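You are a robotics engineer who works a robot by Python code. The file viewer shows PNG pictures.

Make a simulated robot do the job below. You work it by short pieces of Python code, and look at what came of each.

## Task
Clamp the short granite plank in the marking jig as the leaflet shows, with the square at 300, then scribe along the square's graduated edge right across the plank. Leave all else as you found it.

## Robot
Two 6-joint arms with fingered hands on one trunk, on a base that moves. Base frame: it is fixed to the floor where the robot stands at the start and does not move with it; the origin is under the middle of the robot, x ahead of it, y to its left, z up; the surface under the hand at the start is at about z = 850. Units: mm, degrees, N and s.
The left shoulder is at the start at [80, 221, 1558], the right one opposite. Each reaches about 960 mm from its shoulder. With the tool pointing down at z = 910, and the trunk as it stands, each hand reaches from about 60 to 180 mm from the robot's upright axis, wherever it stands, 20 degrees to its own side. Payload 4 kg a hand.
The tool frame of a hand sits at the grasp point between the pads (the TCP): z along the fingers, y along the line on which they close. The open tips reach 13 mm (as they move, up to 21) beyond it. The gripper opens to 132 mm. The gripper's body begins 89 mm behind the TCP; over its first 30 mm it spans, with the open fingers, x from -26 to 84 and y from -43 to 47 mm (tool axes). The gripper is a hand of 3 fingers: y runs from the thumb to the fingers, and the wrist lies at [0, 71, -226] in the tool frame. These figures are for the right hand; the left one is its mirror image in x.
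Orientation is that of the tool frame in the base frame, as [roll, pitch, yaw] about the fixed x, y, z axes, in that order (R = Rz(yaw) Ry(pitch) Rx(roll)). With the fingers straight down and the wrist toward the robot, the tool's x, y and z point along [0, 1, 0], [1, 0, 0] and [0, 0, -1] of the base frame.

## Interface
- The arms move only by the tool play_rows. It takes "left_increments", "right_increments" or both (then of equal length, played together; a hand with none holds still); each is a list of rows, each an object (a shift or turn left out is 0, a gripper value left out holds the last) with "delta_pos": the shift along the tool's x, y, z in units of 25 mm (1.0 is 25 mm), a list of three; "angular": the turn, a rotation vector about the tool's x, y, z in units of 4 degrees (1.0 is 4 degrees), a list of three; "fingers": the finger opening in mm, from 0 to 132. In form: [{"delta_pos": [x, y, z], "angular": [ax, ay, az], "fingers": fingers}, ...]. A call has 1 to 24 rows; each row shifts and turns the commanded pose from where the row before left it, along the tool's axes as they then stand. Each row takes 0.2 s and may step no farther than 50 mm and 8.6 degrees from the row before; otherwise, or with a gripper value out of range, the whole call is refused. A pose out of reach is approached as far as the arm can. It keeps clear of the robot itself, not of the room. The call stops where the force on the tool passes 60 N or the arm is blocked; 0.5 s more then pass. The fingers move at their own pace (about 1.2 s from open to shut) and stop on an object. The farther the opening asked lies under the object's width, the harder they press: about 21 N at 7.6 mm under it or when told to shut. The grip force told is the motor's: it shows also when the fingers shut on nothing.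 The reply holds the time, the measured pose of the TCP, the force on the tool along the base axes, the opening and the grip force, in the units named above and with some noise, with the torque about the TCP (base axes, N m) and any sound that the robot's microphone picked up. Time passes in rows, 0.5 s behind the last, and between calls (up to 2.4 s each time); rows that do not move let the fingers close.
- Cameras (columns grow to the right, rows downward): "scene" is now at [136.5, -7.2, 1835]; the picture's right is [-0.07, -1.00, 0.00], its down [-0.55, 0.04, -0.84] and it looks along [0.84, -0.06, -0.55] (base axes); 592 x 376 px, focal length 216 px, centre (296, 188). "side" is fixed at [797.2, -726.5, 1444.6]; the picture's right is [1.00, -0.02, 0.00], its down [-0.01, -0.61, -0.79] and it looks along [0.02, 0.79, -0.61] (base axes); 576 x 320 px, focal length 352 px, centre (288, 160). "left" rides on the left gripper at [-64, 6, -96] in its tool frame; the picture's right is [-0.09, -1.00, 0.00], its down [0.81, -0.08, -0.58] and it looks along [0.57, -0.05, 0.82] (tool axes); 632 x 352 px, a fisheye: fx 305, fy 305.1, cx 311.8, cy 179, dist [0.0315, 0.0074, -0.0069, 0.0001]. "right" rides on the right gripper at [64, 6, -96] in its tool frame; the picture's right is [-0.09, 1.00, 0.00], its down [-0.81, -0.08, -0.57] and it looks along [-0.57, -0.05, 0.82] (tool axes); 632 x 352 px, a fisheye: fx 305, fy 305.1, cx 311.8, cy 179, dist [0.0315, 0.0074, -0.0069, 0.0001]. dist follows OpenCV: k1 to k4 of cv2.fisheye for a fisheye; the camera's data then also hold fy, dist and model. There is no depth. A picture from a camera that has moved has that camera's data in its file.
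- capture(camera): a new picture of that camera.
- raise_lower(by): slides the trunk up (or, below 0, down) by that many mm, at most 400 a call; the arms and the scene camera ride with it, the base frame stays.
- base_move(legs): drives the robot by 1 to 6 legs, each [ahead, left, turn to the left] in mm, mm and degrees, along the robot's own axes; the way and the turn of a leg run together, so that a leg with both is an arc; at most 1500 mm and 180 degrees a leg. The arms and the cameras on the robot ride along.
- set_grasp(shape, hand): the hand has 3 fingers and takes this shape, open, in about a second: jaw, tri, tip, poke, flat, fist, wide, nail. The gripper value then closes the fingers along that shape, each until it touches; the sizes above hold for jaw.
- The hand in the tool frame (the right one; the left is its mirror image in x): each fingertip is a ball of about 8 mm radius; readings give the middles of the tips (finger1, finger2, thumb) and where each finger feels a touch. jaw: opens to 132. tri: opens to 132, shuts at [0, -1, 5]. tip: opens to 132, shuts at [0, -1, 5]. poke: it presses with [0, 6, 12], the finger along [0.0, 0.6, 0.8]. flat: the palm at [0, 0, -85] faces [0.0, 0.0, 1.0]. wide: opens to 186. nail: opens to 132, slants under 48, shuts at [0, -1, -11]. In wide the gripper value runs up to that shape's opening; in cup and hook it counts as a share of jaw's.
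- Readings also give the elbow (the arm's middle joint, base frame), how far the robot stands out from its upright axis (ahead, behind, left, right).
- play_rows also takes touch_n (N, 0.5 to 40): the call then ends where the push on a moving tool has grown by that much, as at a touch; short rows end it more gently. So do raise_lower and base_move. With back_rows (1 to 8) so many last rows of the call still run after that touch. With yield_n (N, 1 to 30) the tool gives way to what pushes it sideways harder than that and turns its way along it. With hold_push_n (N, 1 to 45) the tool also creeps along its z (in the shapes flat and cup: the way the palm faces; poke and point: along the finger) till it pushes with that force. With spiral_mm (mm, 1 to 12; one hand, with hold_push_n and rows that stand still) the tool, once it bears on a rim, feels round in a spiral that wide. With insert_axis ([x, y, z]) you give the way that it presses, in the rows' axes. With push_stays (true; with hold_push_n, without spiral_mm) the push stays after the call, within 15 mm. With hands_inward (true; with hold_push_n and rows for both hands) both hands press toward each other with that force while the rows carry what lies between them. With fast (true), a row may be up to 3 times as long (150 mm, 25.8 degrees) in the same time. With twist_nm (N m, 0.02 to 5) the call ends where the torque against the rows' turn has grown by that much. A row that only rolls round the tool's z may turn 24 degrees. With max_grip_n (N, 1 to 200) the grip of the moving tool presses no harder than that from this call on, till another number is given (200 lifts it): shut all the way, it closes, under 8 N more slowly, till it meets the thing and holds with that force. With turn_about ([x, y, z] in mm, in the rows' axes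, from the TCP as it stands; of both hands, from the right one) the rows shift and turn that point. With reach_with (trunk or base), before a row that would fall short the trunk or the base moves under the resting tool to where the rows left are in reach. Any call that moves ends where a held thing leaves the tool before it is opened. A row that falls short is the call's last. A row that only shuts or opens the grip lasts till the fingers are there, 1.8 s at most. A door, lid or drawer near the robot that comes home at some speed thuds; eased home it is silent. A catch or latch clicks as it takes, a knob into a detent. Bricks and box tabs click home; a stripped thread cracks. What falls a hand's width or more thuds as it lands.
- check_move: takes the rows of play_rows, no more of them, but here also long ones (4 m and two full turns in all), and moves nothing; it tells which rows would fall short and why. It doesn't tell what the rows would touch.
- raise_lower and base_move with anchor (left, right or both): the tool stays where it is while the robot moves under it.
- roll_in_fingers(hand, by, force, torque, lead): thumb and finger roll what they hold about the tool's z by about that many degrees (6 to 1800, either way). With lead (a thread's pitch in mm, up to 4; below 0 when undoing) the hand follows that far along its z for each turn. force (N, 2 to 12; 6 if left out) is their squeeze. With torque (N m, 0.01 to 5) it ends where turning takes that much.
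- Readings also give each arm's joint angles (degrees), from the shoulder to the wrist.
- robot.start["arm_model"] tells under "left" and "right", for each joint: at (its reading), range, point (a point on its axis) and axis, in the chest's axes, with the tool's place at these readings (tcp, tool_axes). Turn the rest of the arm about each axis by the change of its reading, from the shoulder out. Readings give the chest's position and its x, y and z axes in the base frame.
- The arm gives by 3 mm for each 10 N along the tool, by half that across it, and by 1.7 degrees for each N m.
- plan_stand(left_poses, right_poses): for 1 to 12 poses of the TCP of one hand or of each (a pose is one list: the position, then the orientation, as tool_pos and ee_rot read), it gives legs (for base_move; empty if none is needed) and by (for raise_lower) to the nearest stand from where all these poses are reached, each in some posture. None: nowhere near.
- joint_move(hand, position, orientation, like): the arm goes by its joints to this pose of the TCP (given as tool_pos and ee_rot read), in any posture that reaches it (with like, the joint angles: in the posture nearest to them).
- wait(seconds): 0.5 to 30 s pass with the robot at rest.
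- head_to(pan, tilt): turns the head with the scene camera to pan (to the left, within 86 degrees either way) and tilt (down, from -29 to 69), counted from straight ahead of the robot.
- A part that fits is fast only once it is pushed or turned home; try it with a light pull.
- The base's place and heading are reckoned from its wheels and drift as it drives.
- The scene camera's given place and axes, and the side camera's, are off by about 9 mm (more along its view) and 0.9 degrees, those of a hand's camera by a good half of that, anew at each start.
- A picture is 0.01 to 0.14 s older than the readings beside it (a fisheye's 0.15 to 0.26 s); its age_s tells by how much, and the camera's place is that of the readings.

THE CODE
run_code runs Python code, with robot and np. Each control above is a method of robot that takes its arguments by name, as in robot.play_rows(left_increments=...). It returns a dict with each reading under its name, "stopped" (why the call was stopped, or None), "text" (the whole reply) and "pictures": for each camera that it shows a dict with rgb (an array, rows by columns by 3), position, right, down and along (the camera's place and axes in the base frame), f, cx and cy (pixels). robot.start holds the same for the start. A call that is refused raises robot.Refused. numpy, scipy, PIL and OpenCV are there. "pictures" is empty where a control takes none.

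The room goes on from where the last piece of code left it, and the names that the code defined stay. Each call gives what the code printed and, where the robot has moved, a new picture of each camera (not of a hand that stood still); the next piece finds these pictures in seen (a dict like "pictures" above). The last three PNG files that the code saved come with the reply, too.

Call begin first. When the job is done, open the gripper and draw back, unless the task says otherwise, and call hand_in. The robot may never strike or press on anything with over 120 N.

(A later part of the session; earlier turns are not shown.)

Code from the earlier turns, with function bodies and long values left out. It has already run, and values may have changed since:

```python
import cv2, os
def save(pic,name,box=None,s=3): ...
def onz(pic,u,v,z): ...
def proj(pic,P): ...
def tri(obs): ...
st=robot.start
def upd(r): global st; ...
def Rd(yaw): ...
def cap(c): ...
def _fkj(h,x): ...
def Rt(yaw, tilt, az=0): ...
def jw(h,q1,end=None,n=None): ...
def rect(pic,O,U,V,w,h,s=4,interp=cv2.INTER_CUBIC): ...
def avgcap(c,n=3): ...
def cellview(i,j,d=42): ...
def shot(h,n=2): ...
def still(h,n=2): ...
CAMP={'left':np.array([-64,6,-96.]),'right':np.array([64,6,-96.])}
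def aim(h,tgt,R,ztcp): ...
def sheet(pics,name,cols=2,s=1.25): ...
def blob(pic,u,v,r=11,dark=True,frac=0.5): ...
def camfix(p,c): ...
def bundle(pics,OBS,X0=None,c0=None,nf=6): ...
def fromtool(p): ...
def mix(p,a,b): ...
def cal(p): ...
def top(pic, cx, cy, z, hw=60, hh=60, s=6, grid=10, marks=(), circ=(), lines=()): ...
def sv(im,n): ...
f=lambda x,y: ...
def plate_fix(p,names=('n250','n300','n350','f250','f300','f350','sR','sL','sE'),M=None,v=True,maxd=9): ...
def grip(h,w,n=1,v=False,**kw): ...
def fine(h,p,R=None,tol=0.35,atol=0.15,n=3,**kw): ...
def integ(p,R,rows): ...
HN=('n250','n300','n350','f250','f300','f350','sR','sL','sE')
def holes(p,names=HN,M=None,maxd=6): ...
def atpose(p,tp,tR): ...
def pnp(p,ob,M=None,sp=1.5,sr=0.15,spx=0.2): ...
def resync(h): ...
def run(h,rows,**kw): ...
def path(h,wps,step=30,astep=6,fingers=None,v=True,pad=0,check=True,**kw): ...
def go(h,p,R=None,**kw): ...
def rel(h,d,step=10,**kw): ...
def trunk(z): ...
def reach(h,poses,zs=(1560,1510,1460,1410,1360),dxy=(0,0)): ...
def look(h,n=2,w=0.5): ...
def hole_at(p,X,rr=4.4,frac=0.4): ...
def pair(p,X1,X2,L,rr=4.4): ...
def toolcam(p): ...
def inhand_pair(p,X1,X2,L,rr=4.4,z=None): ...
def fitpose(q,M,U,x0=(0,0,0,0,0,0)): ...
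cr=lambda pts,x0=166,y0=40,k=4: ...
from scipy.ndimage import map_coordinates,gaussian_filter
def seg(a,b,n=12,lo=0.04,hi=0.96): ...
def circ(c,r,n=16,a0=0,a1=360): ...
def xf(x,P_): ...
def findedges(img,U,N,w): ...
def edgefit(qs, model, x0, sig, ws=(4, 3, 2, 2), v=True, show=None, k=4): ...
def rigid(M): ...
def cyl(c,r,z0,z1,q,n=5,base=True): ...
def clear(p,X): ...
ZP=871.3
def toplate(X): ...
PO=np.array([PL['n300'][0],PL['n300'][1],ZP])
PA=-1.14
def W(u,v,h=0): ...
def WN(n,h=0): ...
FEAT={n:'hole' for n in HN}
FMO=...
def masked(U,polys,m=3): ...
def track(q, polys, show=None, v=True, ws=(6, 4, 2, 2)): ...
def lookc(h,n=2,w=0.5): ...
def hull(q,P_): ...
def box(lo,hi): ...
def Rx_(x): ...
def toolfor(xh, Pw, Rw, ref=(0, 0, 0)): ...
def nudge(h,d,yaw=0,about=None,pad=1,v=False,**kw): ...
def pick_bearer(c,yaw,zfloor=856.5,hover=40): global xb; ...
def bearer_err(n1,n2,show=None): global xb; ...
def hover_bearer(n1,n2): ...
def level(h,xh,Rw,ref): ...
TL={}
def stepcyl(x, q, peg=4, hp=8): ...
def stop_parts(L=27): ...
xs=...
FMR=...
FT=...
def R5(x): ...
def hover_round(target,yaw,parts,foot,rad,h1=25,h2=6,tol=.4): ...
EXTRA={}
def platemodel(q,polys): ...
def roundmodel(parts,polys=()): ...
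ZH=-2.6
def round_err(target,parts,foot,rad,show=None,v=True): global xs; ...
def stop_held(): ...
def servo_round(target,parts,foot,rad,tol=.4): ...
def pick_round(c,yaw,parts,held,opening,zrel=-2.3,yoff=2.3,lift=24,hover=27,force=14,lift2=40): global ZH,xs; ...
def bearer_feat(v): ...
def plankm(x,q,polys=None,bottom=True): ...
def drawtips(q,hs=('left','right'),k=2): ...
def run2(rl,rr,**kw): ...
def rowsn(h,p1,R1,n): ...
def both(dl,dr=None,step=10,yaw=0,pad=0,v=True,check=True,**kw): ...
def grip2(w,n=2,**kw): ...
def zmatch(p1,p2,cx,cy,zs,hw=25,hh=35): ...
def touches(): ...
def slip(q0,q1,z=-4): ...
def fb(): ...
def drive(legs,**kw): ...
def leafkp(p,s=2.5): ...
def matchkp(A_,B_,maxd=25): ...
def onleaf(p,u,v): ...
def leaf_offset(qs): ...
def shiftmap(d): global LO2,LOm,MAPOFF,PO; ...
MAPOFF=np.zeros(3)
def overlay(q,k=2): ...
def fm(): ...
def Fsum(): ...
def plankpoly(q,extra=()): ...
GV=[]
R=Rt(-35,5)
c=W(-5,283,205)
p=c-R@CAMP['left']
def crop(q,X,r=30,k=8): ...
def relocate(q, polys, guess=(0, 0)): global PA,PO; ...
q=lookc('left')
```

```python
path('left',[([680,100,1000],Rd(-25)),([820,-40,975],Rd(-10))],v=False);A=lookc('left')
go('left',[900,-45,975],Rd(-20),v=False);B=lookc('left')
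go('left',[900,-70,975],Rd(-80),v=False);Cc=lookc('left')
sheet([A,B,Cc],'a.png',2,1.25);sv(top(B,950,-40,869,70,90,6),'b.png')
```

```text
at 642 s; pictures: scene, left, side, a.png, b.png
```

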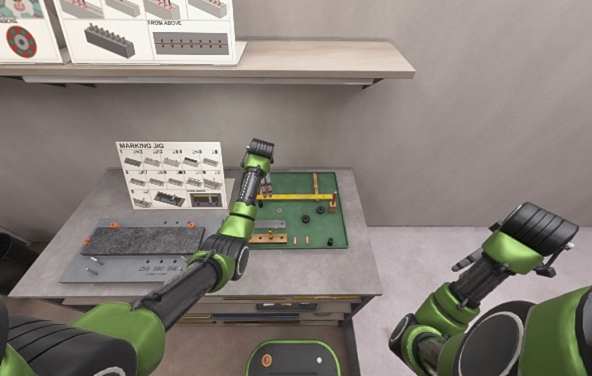

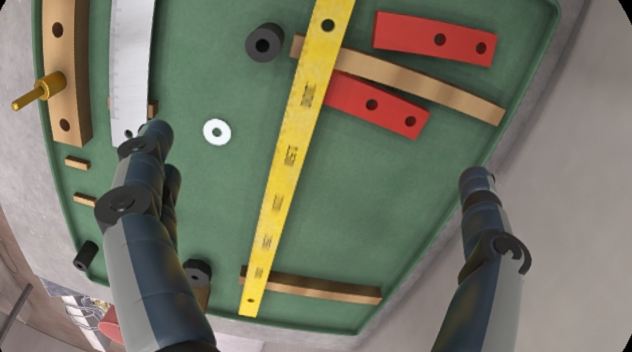

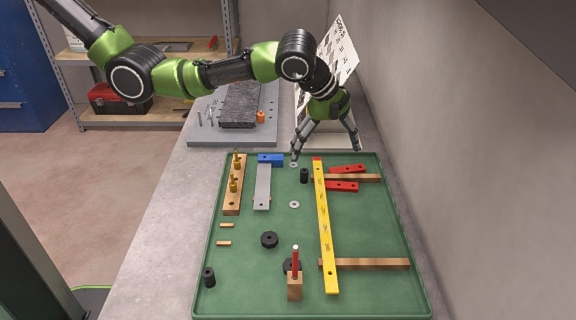

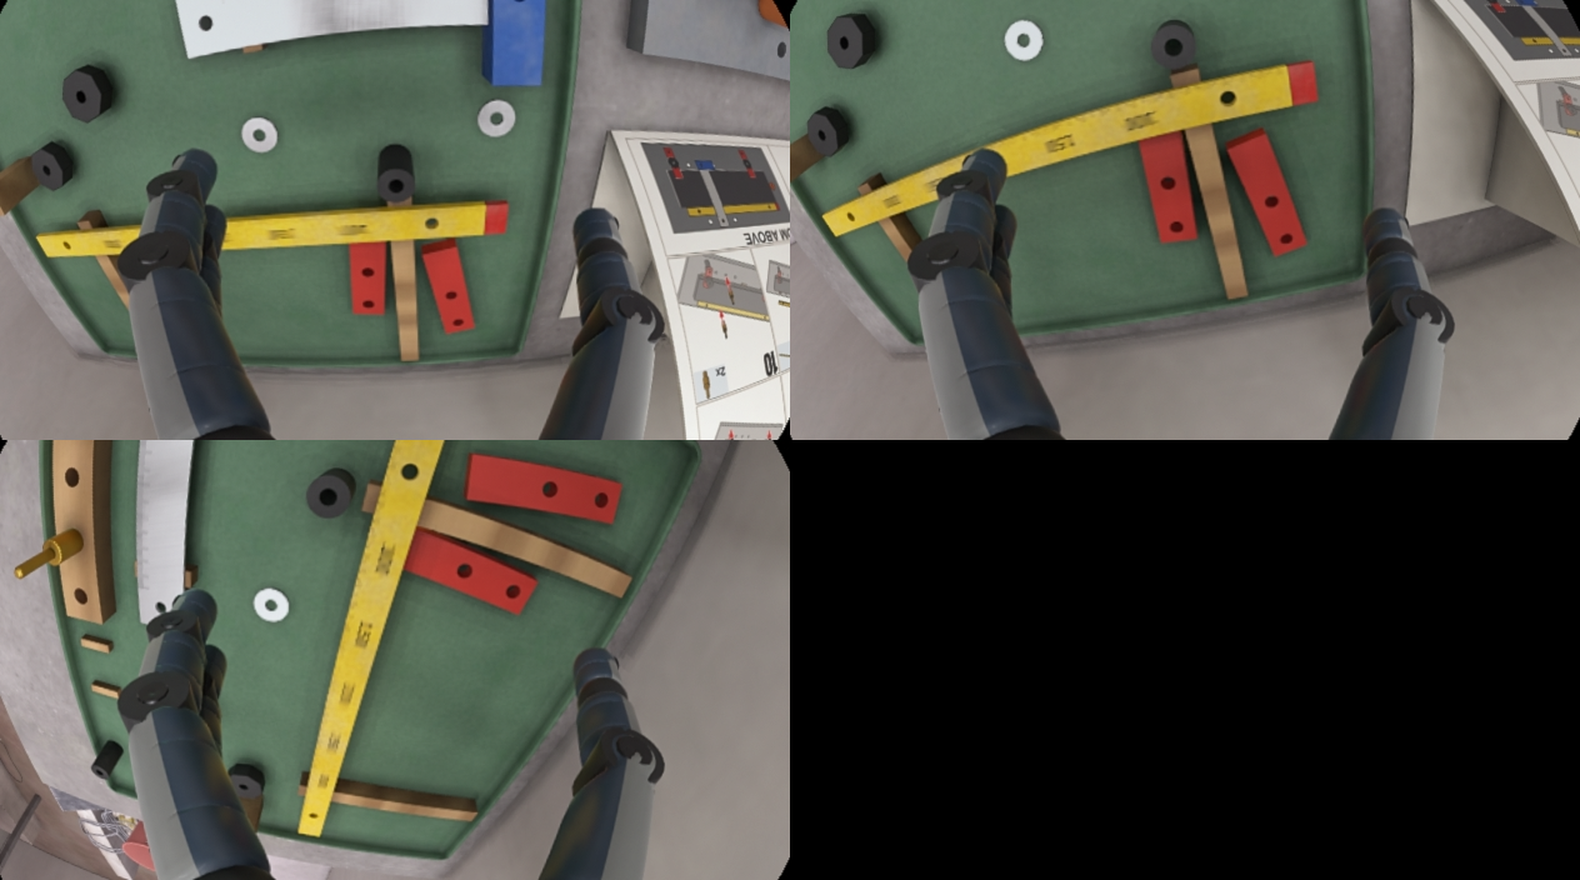

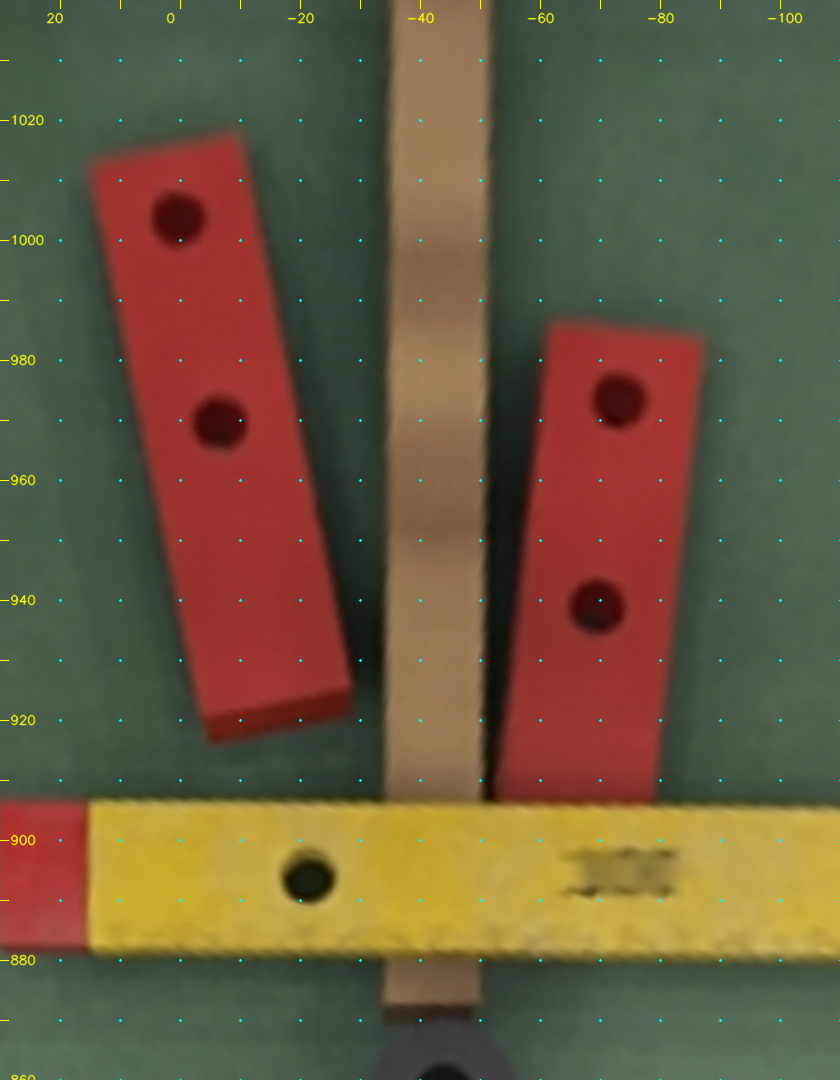

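```python
X,rs=tri([(A,*f(396,185)),(B,*f(1173,47)),(Cc,*f(328,497))]);print(X,rs)
def slm(x,q):
    d=q['position'][:2]-x[:2];return np.vstack([cyl(x[:2],x[2],x[3],x[4],q,6),circ([x[0],x[1],x[4]],x[2],18),circ([x[0],x[1],x[4]],x[5],10)])
xsl=edgefit([A,Cc],slm,[X[0],X[1],11,856.5,X[2],4.5],[3,3,1,.5,3,1],show='c.png',k=6)
for n,d in dict(Ah={0:(459,322),1:(1286,239),2:(601,500)},Am={0:(451,295),1:(1272,201),2:(549,489)},Bh={0:(368,303),1:(1177,227),2:(513,591)},Bm={0:(368,272),1:(1168,183),2:(464,571)},w1={0:(259,135),1:(1023,40),2:(271,605)},ruL={0:(431,223),1:(1228,98),2:(409,471)},ruR={0:(66,245),1:(850,216),2:(313,815)},k2={0:(81,97),1:(844,43)},k1={0:(46,167),1:(820,134)}).items():
    TL[n],rs=tri([([A,B,Cc][i],*f(*p)) for i,p in d.items()]);print(n,TL[n],np.abs(rs).max())
def sleeve_parts():return[('circ',11,0,180,24),('circ',4.5,0,180,12),('circ',11,35.5,65,12),('side',11,1,35)]
path('left',[([860,-50,975],Rd(-40))],v=False)
pick_round([xsl[0],xsl[1],892],-15,sleeve_parts(),sleeve_parts(),38,zrel=-2.5,yoff=2.5,lift=12,lift2=60)
```

```text
[855.2  -42.31 887.97] [array([ 0.5, -0.5]), array([ 0.8, -0.1]), array([-0. ,  1.5])]
fit [854.94 -41.98  11.44 855.28 888.93   4.17] n 93 med 0.88 sd [0.07 0.12 0.08 0.56 0.25 0.1 ]
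Ah [1006.48    1.68  866.23] 1.4
Am [971.65  -5.42 866.04] 1.5
Bh [977.98 -73.77 862.76] 1.4
Bm [941.36 -69.64 865.  ] 1.2
w1 [ 827.61 -128.75  854.87] 1.1
ruL [891.61 -21.17 876.65] 2.2
ruR [ 888.34 -335.93  876.22] 0.7
k2 [ 772.2  -246.66  872.36] 0.5
k1 [ 816.43 -319.06  869.95] 0.1
fit [-2.66  0.48 26.48 -0.05 -0.08 -0.15] n 73 med 0.11 sd [0.4  0.08 0.77 0.08 0.12 0.06]
world [852.36 -42.05 893.21]
left: t=652.2 pos=[852.7, -40.0, 891.4] rot=[-179.9, -0.2, -15.0] F=[0.9, -0.2, -0.3] T=[-0.04, -0.02, -0.02] w=38.5 gf=0.1 q=[-13.1, 37.0, 0.0, 55.1, -40.1, -91.0, -91.7] stop=None
fit [ 0.95  2.39 -3.    0.04  0.04 -0.25] n 74 med 0.16 sd [0.4  0.06 0.56 0.12 0.2  0.06]
left: t=655.3 pos=[853.4, -40.3, 891.5] rot=[-179.9, -0.1, -15.0] F=[-0.5, 0.5, 0.6] T=[-0.02, 0.01, -0.01] w=13.1 gf=10.8 q=[-13.2, 37.2, 0.0, 54.8, -40.1, -90.9, -91.6] stop=None [[-11.9, 12.0, 4.3], [11.5, 15.0, 5.3], [-0.2, -14.0, 2.6]]
left: t=657.4 pos=[852.7, -38.6, 901.9] rot=[-179.9, -0.2, -15.0] F=[0.2, 0.7, -0.6] T=[-0.03, 0.02, 0.0] w=12.5 gf=14.2 q=[-13.1, 37.2, 0.0, 56.8, -40.1, -92.3, -92.9] stop=None
fit [ 0.12  3.33 -3.3   2.17 -0.35 -0.23] n 53 med 0.11 sd [0.06 0.04 0.05 0.15 0.14 0.03]
at 661 s; pictures: scene, left, side, c.png, b.png
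```

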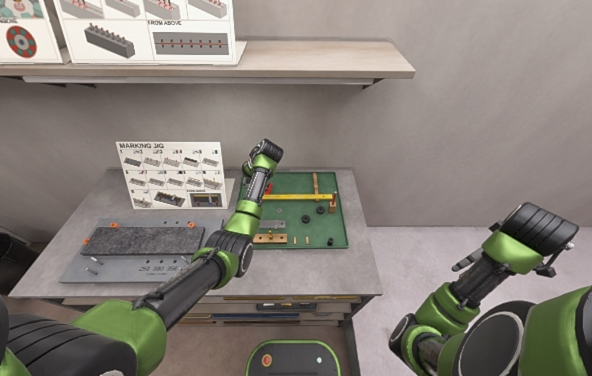

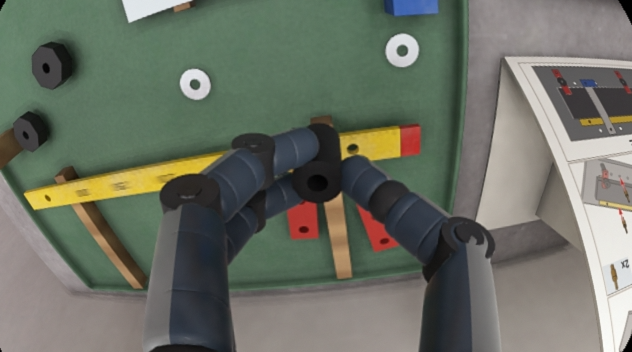

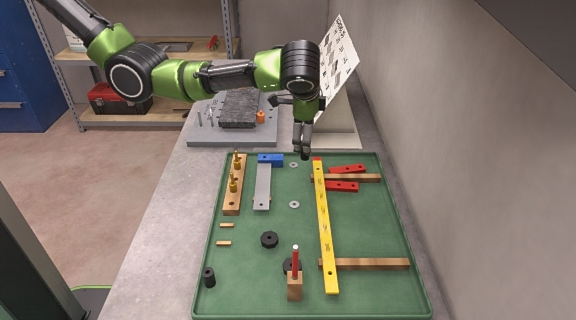

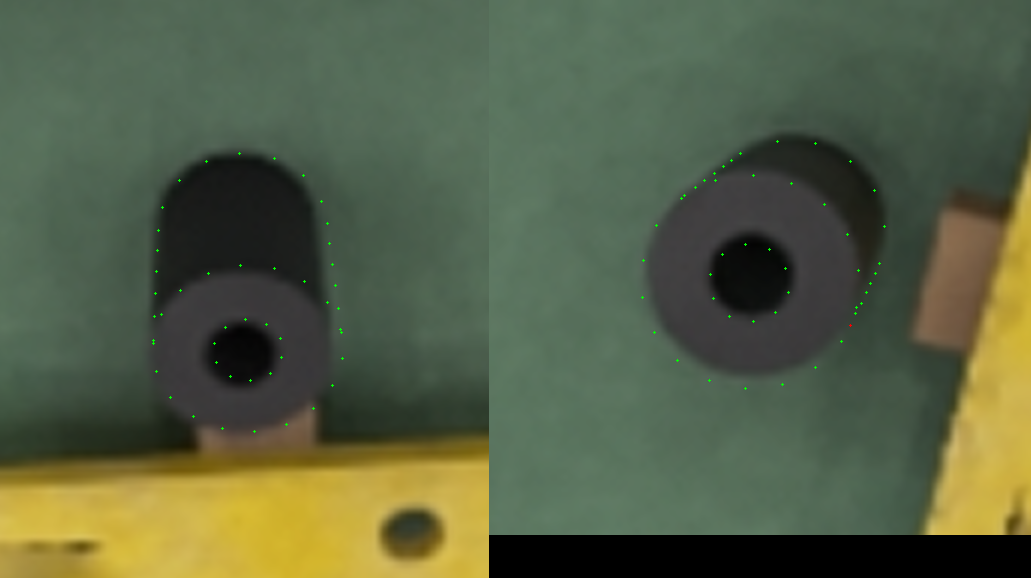

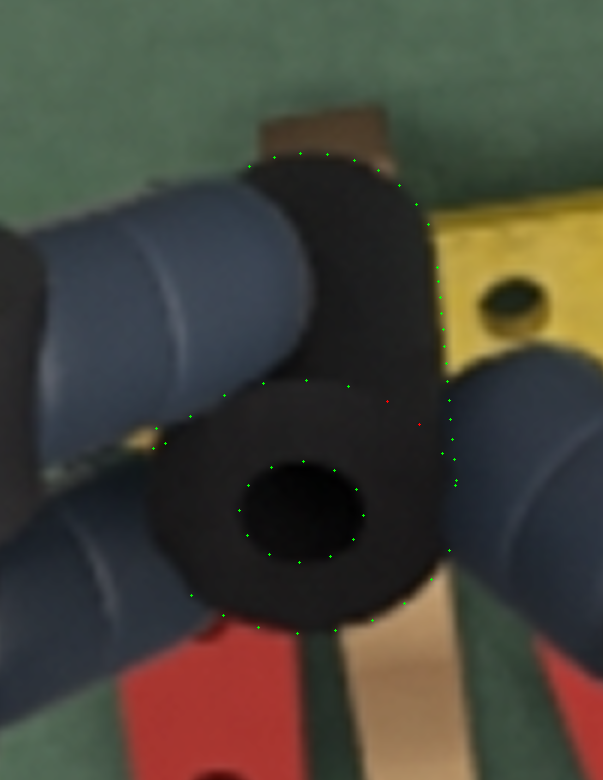

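```python
PLK=True
def round_err(target,parts,foot,rad,show=None,v=True):
    global xs
    q=lookc('left');xs=edgefit(toolcam(q),roundmodel(parts,FT),[xs[0],xs[1],ZH,xs[3],xs[4],0],[2,2,.05,2,2,.3],v=False,ws=(4,3,2))
    hp=hull(toolcam(q),xf(R5(xs),np.vstack([circ([0,0,z],r)[:,:3] for z,r in rad])))
    q2=track(q,FMR+[hp],show=show,v=v)
    Fp=q2['tp']+q2['tR']@xf(R5(xs),np.array(foot,float));e=Fp-target;ax=q2['tR']@Rx_(R5(xs))[:,2]
    print('xs',xs,'err',e,'tilt',np.degrees(ax[:2]));return e,q2
def platemodel(q,polys):
    M=[];used=[];pp=plankpoly(q)
    for n,k in list(FEAT.items())+list(EXTRA.items()):
        if callable(k):m=k(q)
        else:
            c=WN(n);m=circ(c,6.25,20) if k=='hole' else cyl(c,3.9,ZP,ZP+45,q,10)
        U=proj(q,m[:,:3]);ok=(U[:,0]>14)&(U[:,0]<618)&(U[:,1]>5)&(U[:,1]<346)&~masked(U,polys)&(np.linalg.norm(m[:,:3]-q['position'],axis=1)<330)
        if not callable(k):ok&=~masked(U,pp,1)
        if ok.mean()>.25:M.append(m[ok]);used.append(n)
    return np.vstack(M),used
SLF=np.array([0,0,35.5]);SLR=[(0,11),(35.5,11)]
path('left',[([800,-20,995],Rd(-20)),([660,200,1000],Rd(-10)),([570,480,1000],Rd(10))],v=False)
e=hover_round(WN('postL',51),10,sleeve_parts(),SLF,SLR,h1=18,h2=5)
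q=lookc('left');save(q,'b.png',(250,40,390,215),6)
```

```text
track ['n250', 'n300', 'postL'] d [-1.86  0.35  0.91] [ 0.03 -0.01 -0.06]
xs [ 0.28  3.32 -3.31  2.17 -0.51 -0.2 ] err [-2.19  0.47 19.42] tilt [-0.12 -0.01]
track ['n250', 'n300', 'n350', 'postL'] d [-1.82 -0.33  1.03] [ 0.06 -0.05 -0.05]
xs [ 0.3   3.33 -3.31  2.15 -0.51 -0.18] err [-0.54 -0.86  5.09] tilt [0.04 0.08]
track ['n250', 'n300', 'n350', 'postL'] d [-1.96  0.55  1.4 ] [ 0.15 -0.04 -0.03]
xs [ 0.28  3.12 -3.31  1.71 -0.59 -0.18] err [0.31 0.61 5.5 ] tilt [ 0.02 -0.28]
track ['n250', 'n300', 'n350', 'postL'] d [-2.68 -0.15  0.96] [ 0.13 -0.04 -0.01]
xs [ 0.27  2.8  -3.31  1.1  -0.8  -0.17] err [-0.9  -0.96  5.39] tilt [-0.07 -0.94]
track ['n250', 'n300', 'n350', 'postL'] d [-2.35  0.4   1.4 ] [ 0.11 -0.05 -0.04]
xs [ 0.26  2.86 -3.31  1.2  -0.82 -0.19] err [ 0.19 -0.3   5.39] tilt [-0.11 -0.86]
at 675 s; pictures: scene, left, side, a.png, b.png
```

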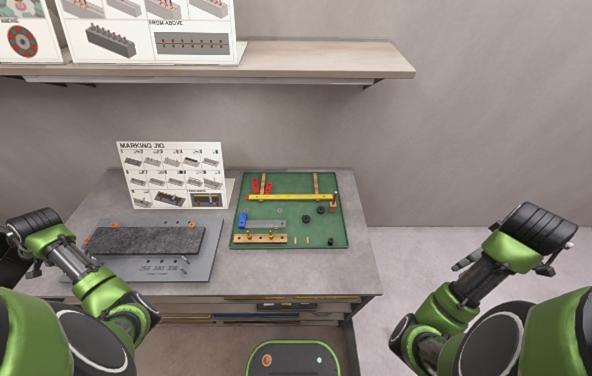

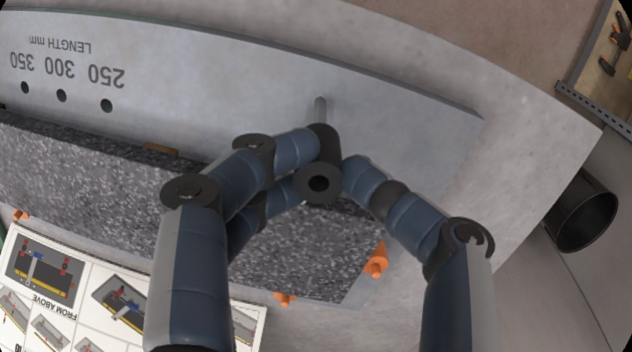

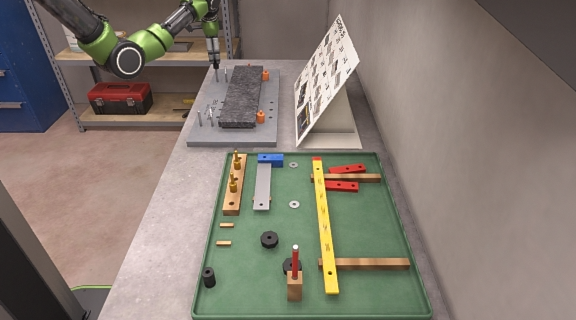

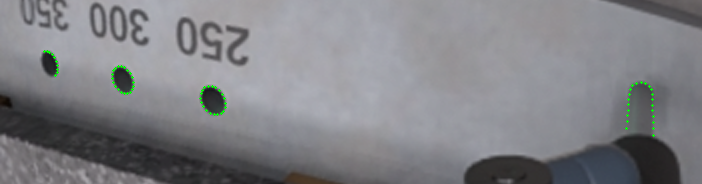

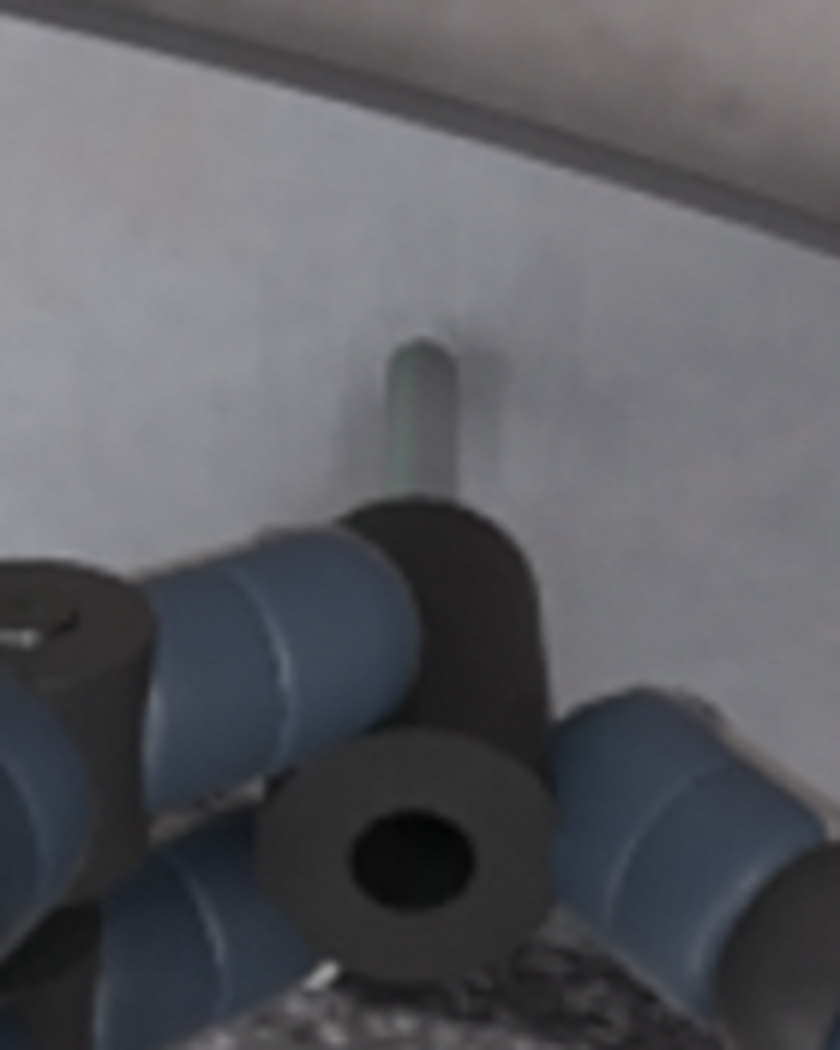

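```python
r=rel('left',[0,0,-14],step=1,touch_n=3)
if not r['stopped']: r=rel('left',[0,0,-46],step=2,touch_n=4)
e,q2=round_err(WN('postL',0),sleeve_parts(),SLF,SLR);print(st['left_mean force']);save(q2,'b.png',(250,60,390,215),5)
```

```text
left: t=677.9 pos=[556.8, 519.6, 945.6] rot=[177.9, -0.3, 9.9] F=[-2.0, -1.6, 1.6] T=[-0.05, 0.04, -0.01] w=13.2 gf=13.8 q=[54.2, 24.1, 0.0, 85.9, -26.7, -82.7, -136.0] stop=None
left: t=680.2 pos=[555.8, 520.4, 931.1] rot=[177.8, -0.2, 9.9] F=[-3.2, -3.5, -0.4] T=[-0.01, 0.05, -0.02] w=13.9 gf=14.0 q=[54.3, 23.6, 0.0, 84.4, -26.8, -80.9, -135.2] stop=stopped in row 9 (left hand): the force on the tool changed by as much as was asked; the commanded pose now lies on the row's line, as far along as the tool got
track ['n250', 'n300', 'postL'] d [-2.64  0.56  0.72] [-0.07 -0.05 -0.1 ]
xs [ 0.17  3.32 -3.31  0.62 -2.32 -0.18] err [-1.49 -0.78 28.49] tilt [-1.62 -1.94]
[-4.2, -3.98, -0.42]
at 681 s; pictures: scene, left, side, b.png
```

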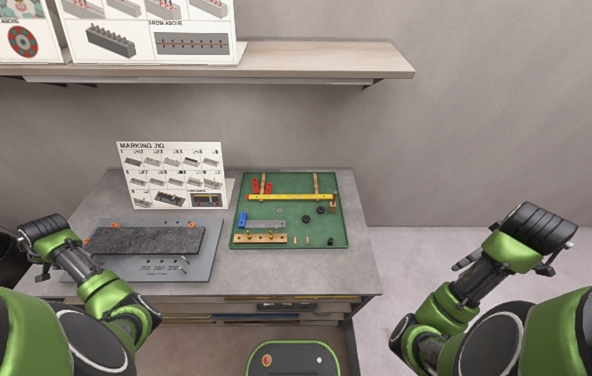

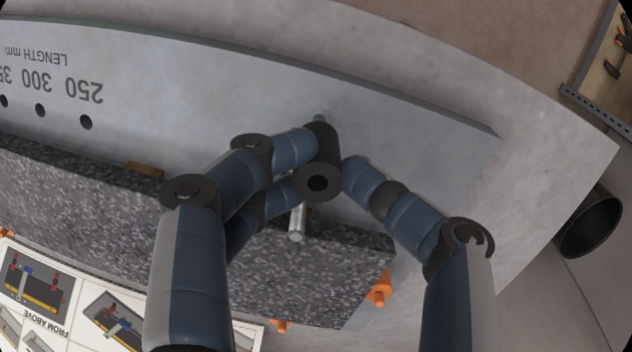

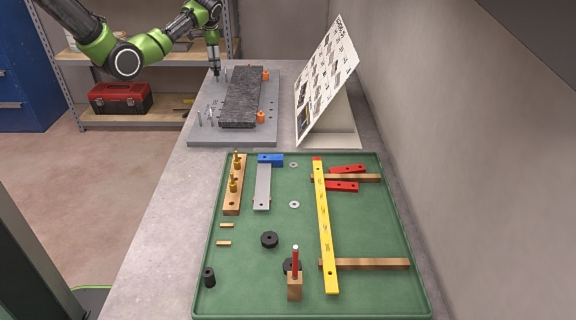

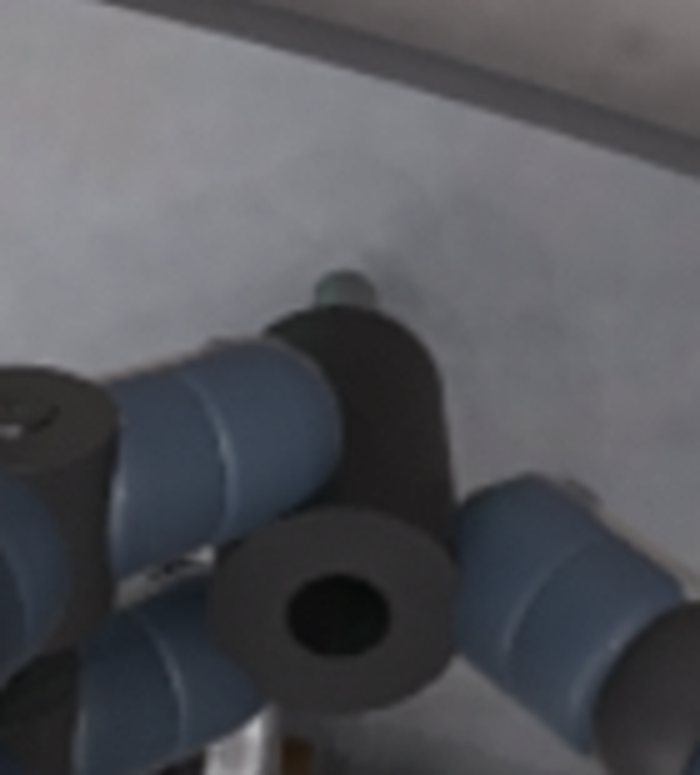

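```python
def relax(h='left',tol=1.2,n=6,k=0.17):
    for i in range(n):
        r=upd(robot.wait(seconds=.5));F=np.array(r[h+'_mean force']);F[2]=0
        if np.linalg.norm(F)<tol:break
        nudge(h,np.clip(F*k,-1,1),check=False)
    print('relax',r[h+'_mean force'],r[h+'_tool_pos'])
relax()
for i in range(4):
    z0=st['left_tool_pos'][2]
    r=rel('left',[0,0,-(z0-900)],step=1.5,touch_n=4)
    relax()
    if st['left_tool_pos'][2]<905.5:break
e,q2=round_err(WN('postL',0),sleeve_parts(),SLF,SLR);save(q2,'b.png',(250,60,390,215),5)
```

```text
relax [-0.47, -0.42, -0.35] [555.4, 520.8, 932.3]
left: t=690.9 pos=[553.7, 520.6, 906.4] rot=[177.8, -0.4, 9.9] F=[-0.8, -0.9, 1.2] T=[-0.01, 0.01, -0.03] w=13.9 gf=13.9 q=[54.4, 22.7, 0.0, 81.4, -27.1, -77.2, -133.3] stop=stopped in row 21 (left hand): the force on the tool changed by as much as was asked; the commanded pose now lies on the row's line, as far along as the tool got
relax [-0.21, -1.0, 2.55] [553.7, 520.6, 906.4]
left: t=692.7 pos=[553.7, 520.6, 906.2] rot=[177.8, -0.4, 9.9] F=[-1.7, -0.9, 3.1] T=[-0.01, 0.03, 0.0] w=14.4 gf=13.8 q=[54.4, 22.7, 0.0, 81.3, -27.1, -77.2, -133.3] stop=stopped in row 4 (left hand): the force on the tool changed by as much as was asked; the commanded pose now lies on the row's line, as far along as the tool got
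relax [-0.44, -0.99, 2.62] [553.7, 520.6, 906.2]
left: t=694.7 pos=[553.9, 520.5, 906.2] rot=[177.9, -0.4, 10.0] F=[-2.2, -0.8, 1.9] T=[0.01, 0.01, -0.02] w=14.3 gf=13.5 q=[54.3, 22.7, 0.0, 81.2, -27.1, -77.2, -133.3] stop=stopped in row 5 (left hand): the force on the tool changed by as much as was asked; the commanded pose now lies on the row's line, as far along as the tool got
relax [-0.91, -1.41, 3.75] [553.8, 520.4, 906.2]
left: t=702.0 pos=[553.8, 520.2, 906.4] rot=[178.1, -0.4, 9.8] F=[-0.5, -1.0, 1.5] T=[-0.02, 0.02, -0.02] w=13.4 gf=13.8 q=[54.3, 22.6, 0.0, 81.4, -27.1, -77.2, -133.3] stop=stopped in row 4 (left hand): the force on the tool changed by as much as was asked; the commanded pose now lies on the row's line, as far along as the tool got
relax [-0.48, -0.08, 2.73] [554.7, 518.9, 906.2]
track ['n250', 'n300'] d [-1.72  2.25 -0.09] [ 0.02 -0.07  0.07]
xs [ 0.44  3.29 -3.31  2.27 -0.14 -0.01] err [-1.08  0.44  2.74] tilt [0.33 0.31]
at 703 s; pictures: scene, left, side, b.png
```

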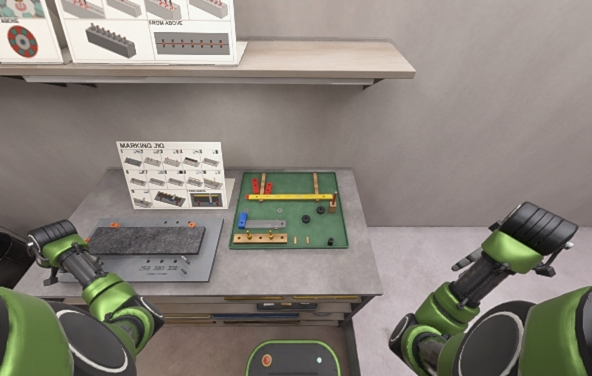

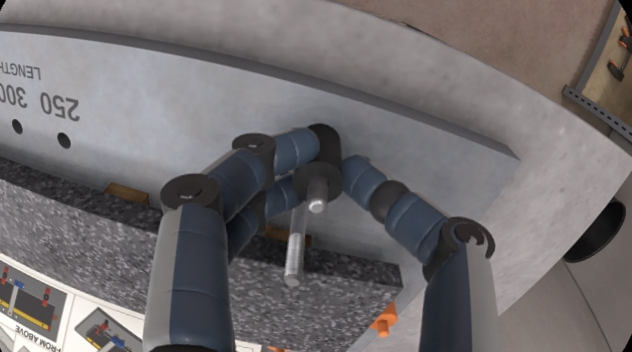

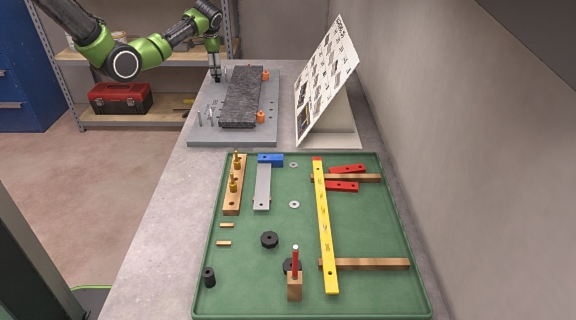

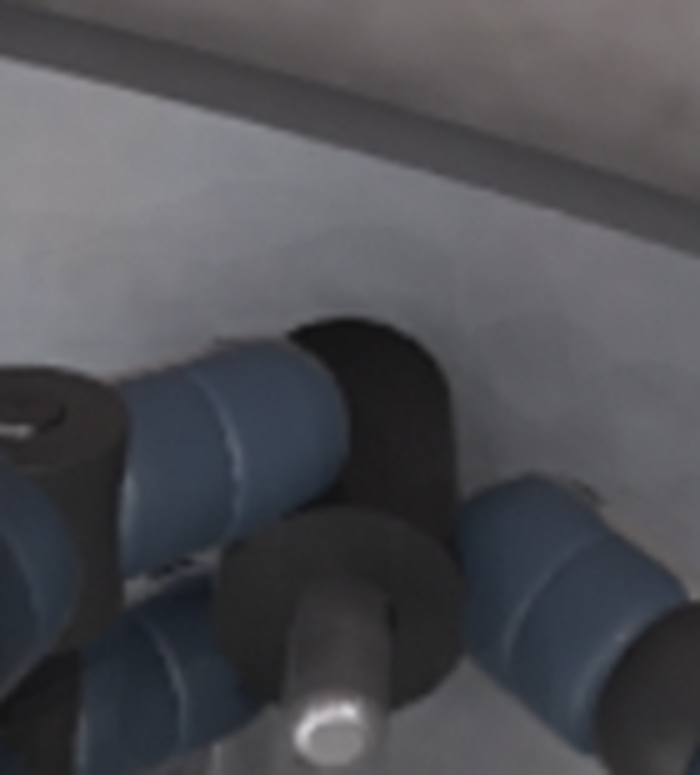

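```python
grip('left',40,2);q=lookc('left')
x=edgefit(toolcam(q),roundmodel([('circ',11,0,120,18),('circ',11,35.5,65,12),('side',11,1,35)]),[0,2,-1,0,0,0],[3,3,2,1,1,.03],ws=(6,4,2,2),show='c.png',k=5);print(q['tp']+q['tR']@x[:3])
rel('left',[0,0,90],step=20,v=False)
FEAT.pop('postL',None);EXTRA['slL']=lambda q:np.vstack([cyl(WN('postL'),11,ZP,ZP+35,q,8)])
path('left',[([640,300,1000],Rd(-15)),([650,0,1000],Rd(-45)),([650,-290,985],Rd(-65))],v=False)
q=lookc('left');c=np.array([660,-334,892.]);t=q['tR'].T@(c-q['tp'])
u,v=proj(q,c);print(u,v);b=blob(q,u,v,r=9);print(b,onz(q,b[0],b[1],892));save(q,'a.png',None,1.5)
```

```text
fit [ 1.58  2.8  -2.67  2.16 -0.64 -0.01] n 55 med 0.09 sd [0.28 0.05 0.43 0.12 0.17 0.03]
[557.2  517.21 908.18]
299.2790607874234 155.61206455496657
(300.20839672879424, 157.51840053252187, np.float64(10.227638356294586)) [ 661.42 -335.12  892.  ]
at 715 s; pictures: scene, left, side, c.png, a.png
```

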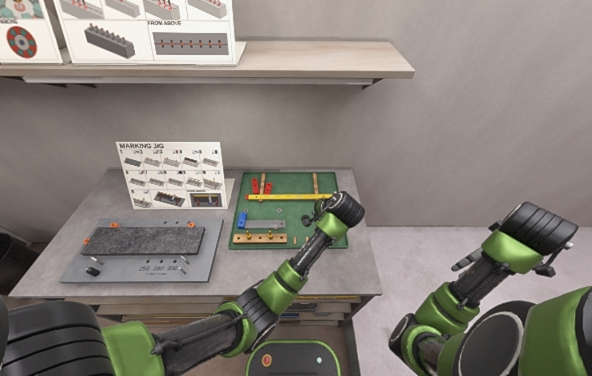

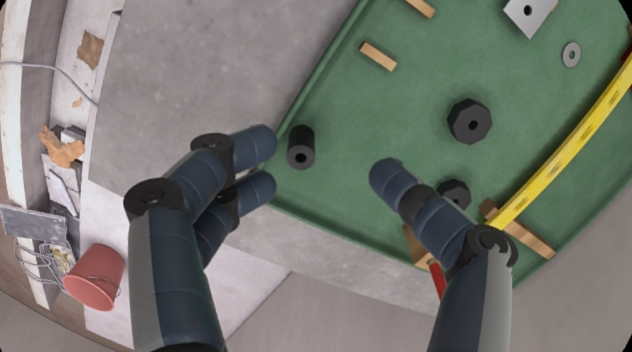

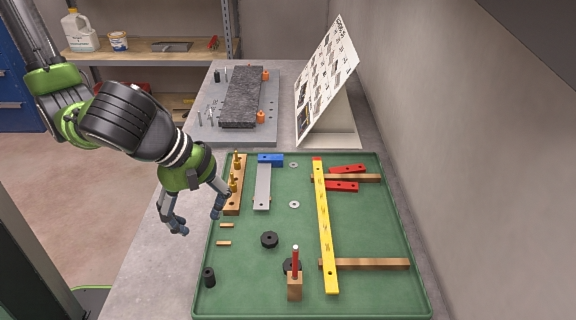

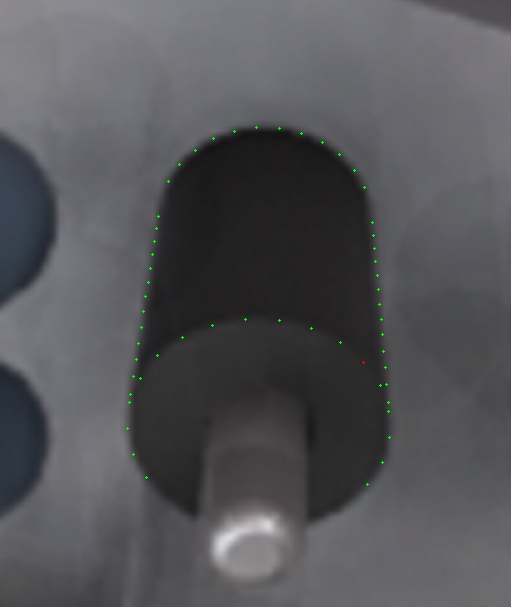

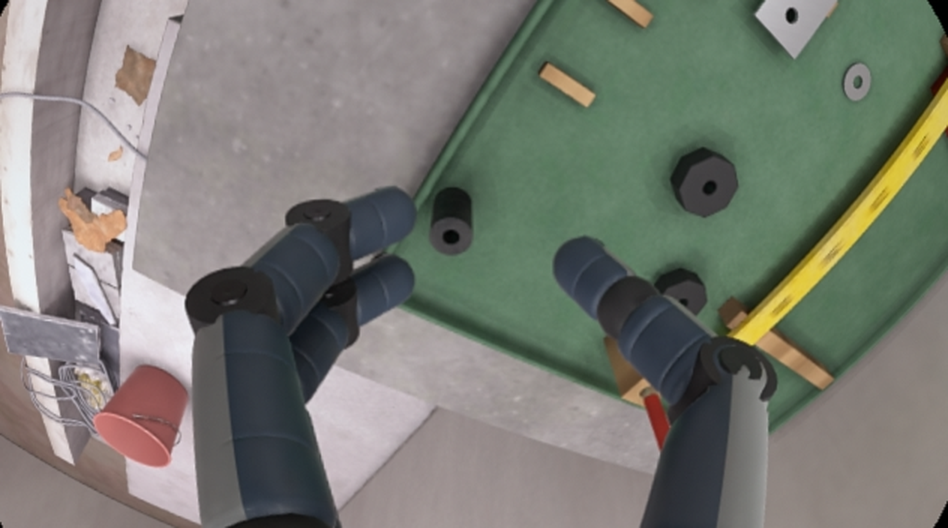

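```python
pick_round([661.4,-335.1,892],-65,sleeve_parts(),sleeve_parts(),38,zrel=-2.5,yoff=2.8,lift=12,lift2=70)
reach('left',[(WN('postR',33),Rd(-5)),(WN('postR',120),Rd(-5))],zs=(1420,1500))
path('left',[([630,-200,1000],Rd(-60)),([600,50,1000],Rd(-35))],v=False);trunk(1480)
path('left',[([570,170,1000],Rd(-10))],v=False)
e=hover_round(WN('postR',51),-5,sleeve_parts(),SLF,SLR,h1=18,h2=5)
q=lookc('left');save(q,'c.png',(250,40,390,215),4)
```

```text
fit [-2.6   0.55 24.32  0.    0.02 -0.14] n 74 med 0.10 sd [0.4  0.07 0.76 0.08 0.09 0.07]
world [ 660.83 -333.19  893.59]
left: t=720.8 pos=[664.2, -331.7, 891.7] rot=[-179.8, 0.2, -65.0] F=[-0.2, 0.1, 0.1] T=[-0.01, 0.03, 0.0] w=38.1 gf=0.1 q=[-47.9, 24.0, 0.0, 76.5, -38.5, -88.0, -108.7] stop=None
fit [ 0.69  3.39 -2.82 -0.    0.2  -0.22] n 74 med 0.08 sd [0.36 0.05 0.5  0.11 0.18 0.05]
left: t=723.6 pos=[664.4, -331.2, 890.8] rot=[-179.8, 0.2, -65.0] F=[0.7, -0.2, -0.6] T=[0.03, -0.02, 0.03] w=10.5 gf=9.9 q=[-48.1, 24.2, 0.0, 76.3, -38.5, -88.1, -108.6] stop=None [[-12.0, 13.8, 4.7], [11.9, 13.8, 5.1], [0.2, -13.4, 3.8]]
left: t=725.6 pos=[662.6, -332.3, 904.2] rot=[-179.8, 0.2, -65.0] F=[0.2, 0.9, 0.4] T=[-0.01, -0.01, 0.02] w=10.5 gf=9.8 q=[-48.1, 24.3, 0.0, 78.1, -38.5, -89.7, -109.8] stop=None
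fit [-1.58  3.03 -3.12  1.86 -1.35 -0.24] n 55 med 0.12 sd [0.05 0.04 0.05 0.15 0.14 0.03]
1420  [120 -93 -120] [130 -105 -129]
1500  [108 -82 -111] [121 -94 -120]
trunk [168.0, -176.9, 1478.4] None
track ['n250', 'n300', 'n350', 'postR'] d [-1.61  0.83 -1.43] [ 0.05 -0.03  0.01]
xs [-1.3   2.99 -3.12  0.82 -2.25 -0.21] err [-3.3   0.74 16.97] tilt [-0.98 -0.88]
track ['n250', 'n300', 'n350', 'postR'] d [-1.7   0.42 -1.62] [-0.03 -0.03  0.02]
xs [-1.32  2.93 -3.12  0.73 -2.29 -0.24] err [ 1.02 -0.62  4.36] tilt [ 0.  -0.2]
track ['n250', 'n300', 'n350', 'postR'] d [-1.58  0.2  -1.22] [-0.11 -0.04 -0.02]
xs [-1.33  2.91 -3.12  0.7  -2.29 -0.26] err [ 0.75 -0.66  4.76] tilt [ 0.   -0.32]
track ['n250', 'n300', 'n350', 'postR'] d [-1.5   0.5  -1.34] [-0.07 -0.04 -0.  ]
xs [-1.46  2.92 -3.12  0.81 -1.65 -0.27] err [0.12 0.09 5.09] tilt [ 0.65 -0.23]
at 743 s; pictures: scene, right, left, side, b.png, a.png, c.png
```

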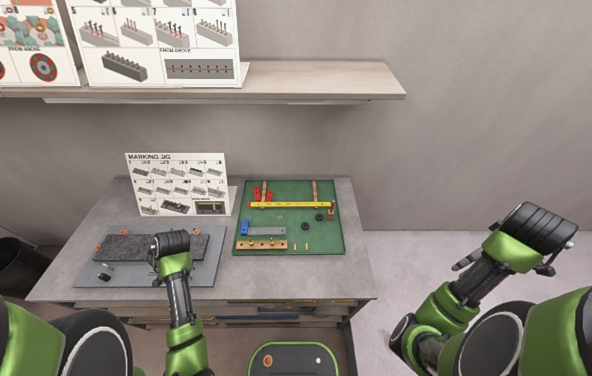

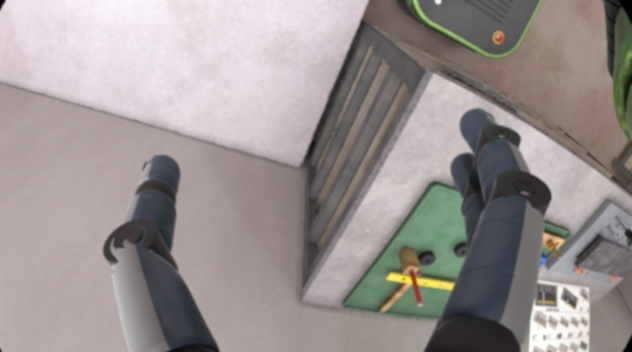

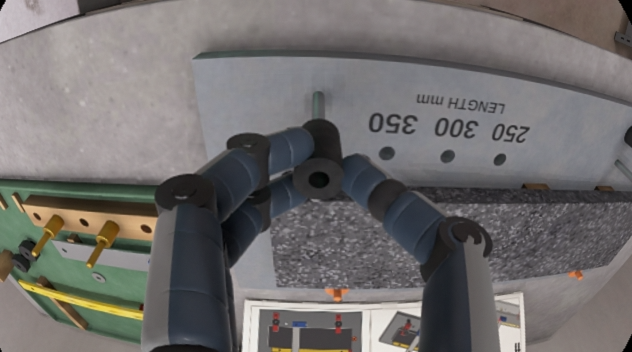

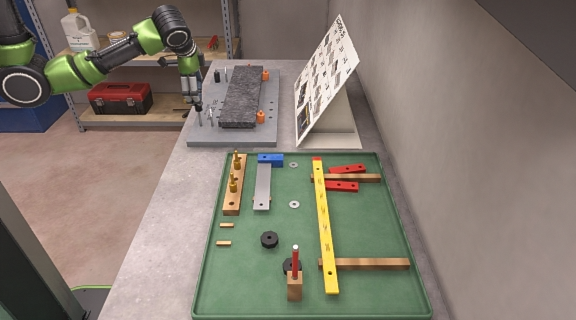

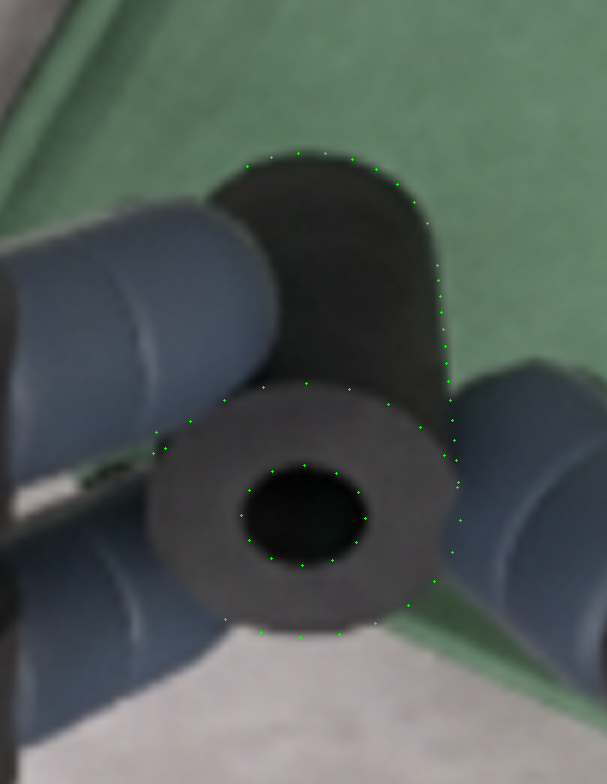

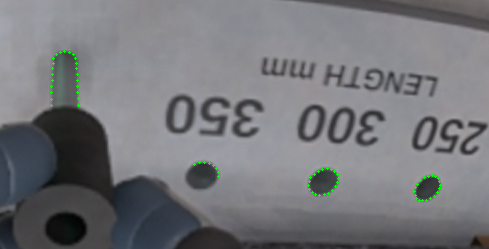

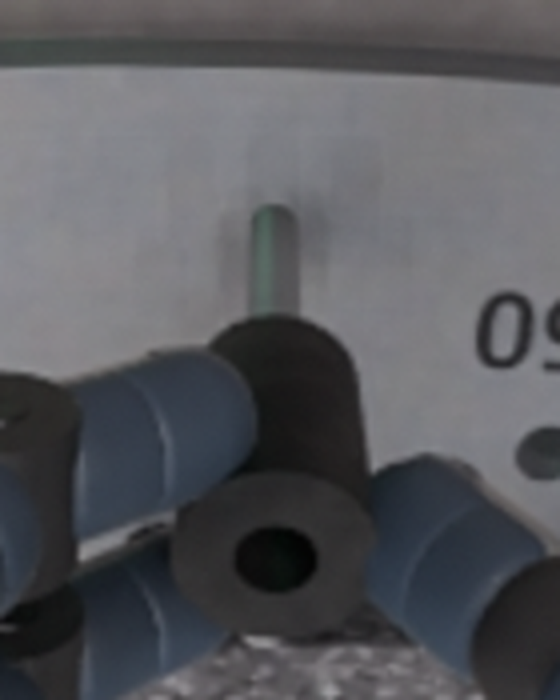

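```python
nudge('left',[-.8,0,0])
r=rel('left',[0,0,-14],step=1,touch_n=3)
if not r['stopped']:
    relax()
    for i in range(3):
        z0=st['left_tool_pos'][2]
        r=rel('left',[0,0,-(z0-899)],step=1.5,touch_n=4)
        if st['left_tool_pos'][2]<907.5:break
        relax()
e,q2=round_err(WN('postR',0),sleeve_parts(),SLF,SLR);print(st['left_mean force']);save(q2,'b.png',(250,60,390,235),4)
```

```text
left: t=746.2 pos=[553.0, 205.5, 948.0] rot=[179.0, -2.2, -4.9] F=[-0.6, -0.4, -0.1] T=[-0.02, 0.02, 0.02] w=9.9 gf=9.7 q=[20.1, -11.0, 0.0, 119.2, -34.2, -88.6, -118.1] stop=None
relax [-1.11, 0.25, 0.14] [553.1, 205.5, 948.0]
left: t=754.5 pos=[550.8, 204.4, 905.2] rot=[178.9, -2.3, -4.9] F=[1.3, 1.1, 2.2] T=[-0.01, 0.01, -0.01] w=9.8 gf=14.0 q=[20.1, -12.2, 0.0, 113.4, -34.5, -82.8, -114.1] stop=stopped in row 6 (left hand): the force on the tool changed by as much as was asked; the commanded pose now lies on the row's line, as far along as the tool got
track ['n250', 'n300'] d [-1.14  0.66 -0.86] [-0.03 -0.03 -0.04]
xs [-1.1   3.22 -3.12  1.31 -2.24 -0.12] err [-0.68  0.16  0.67] tilt [0.1  0.32]
[0.35, 1.1, 1.73]
at 755 s; pictures: scene, left, side, b.png
```

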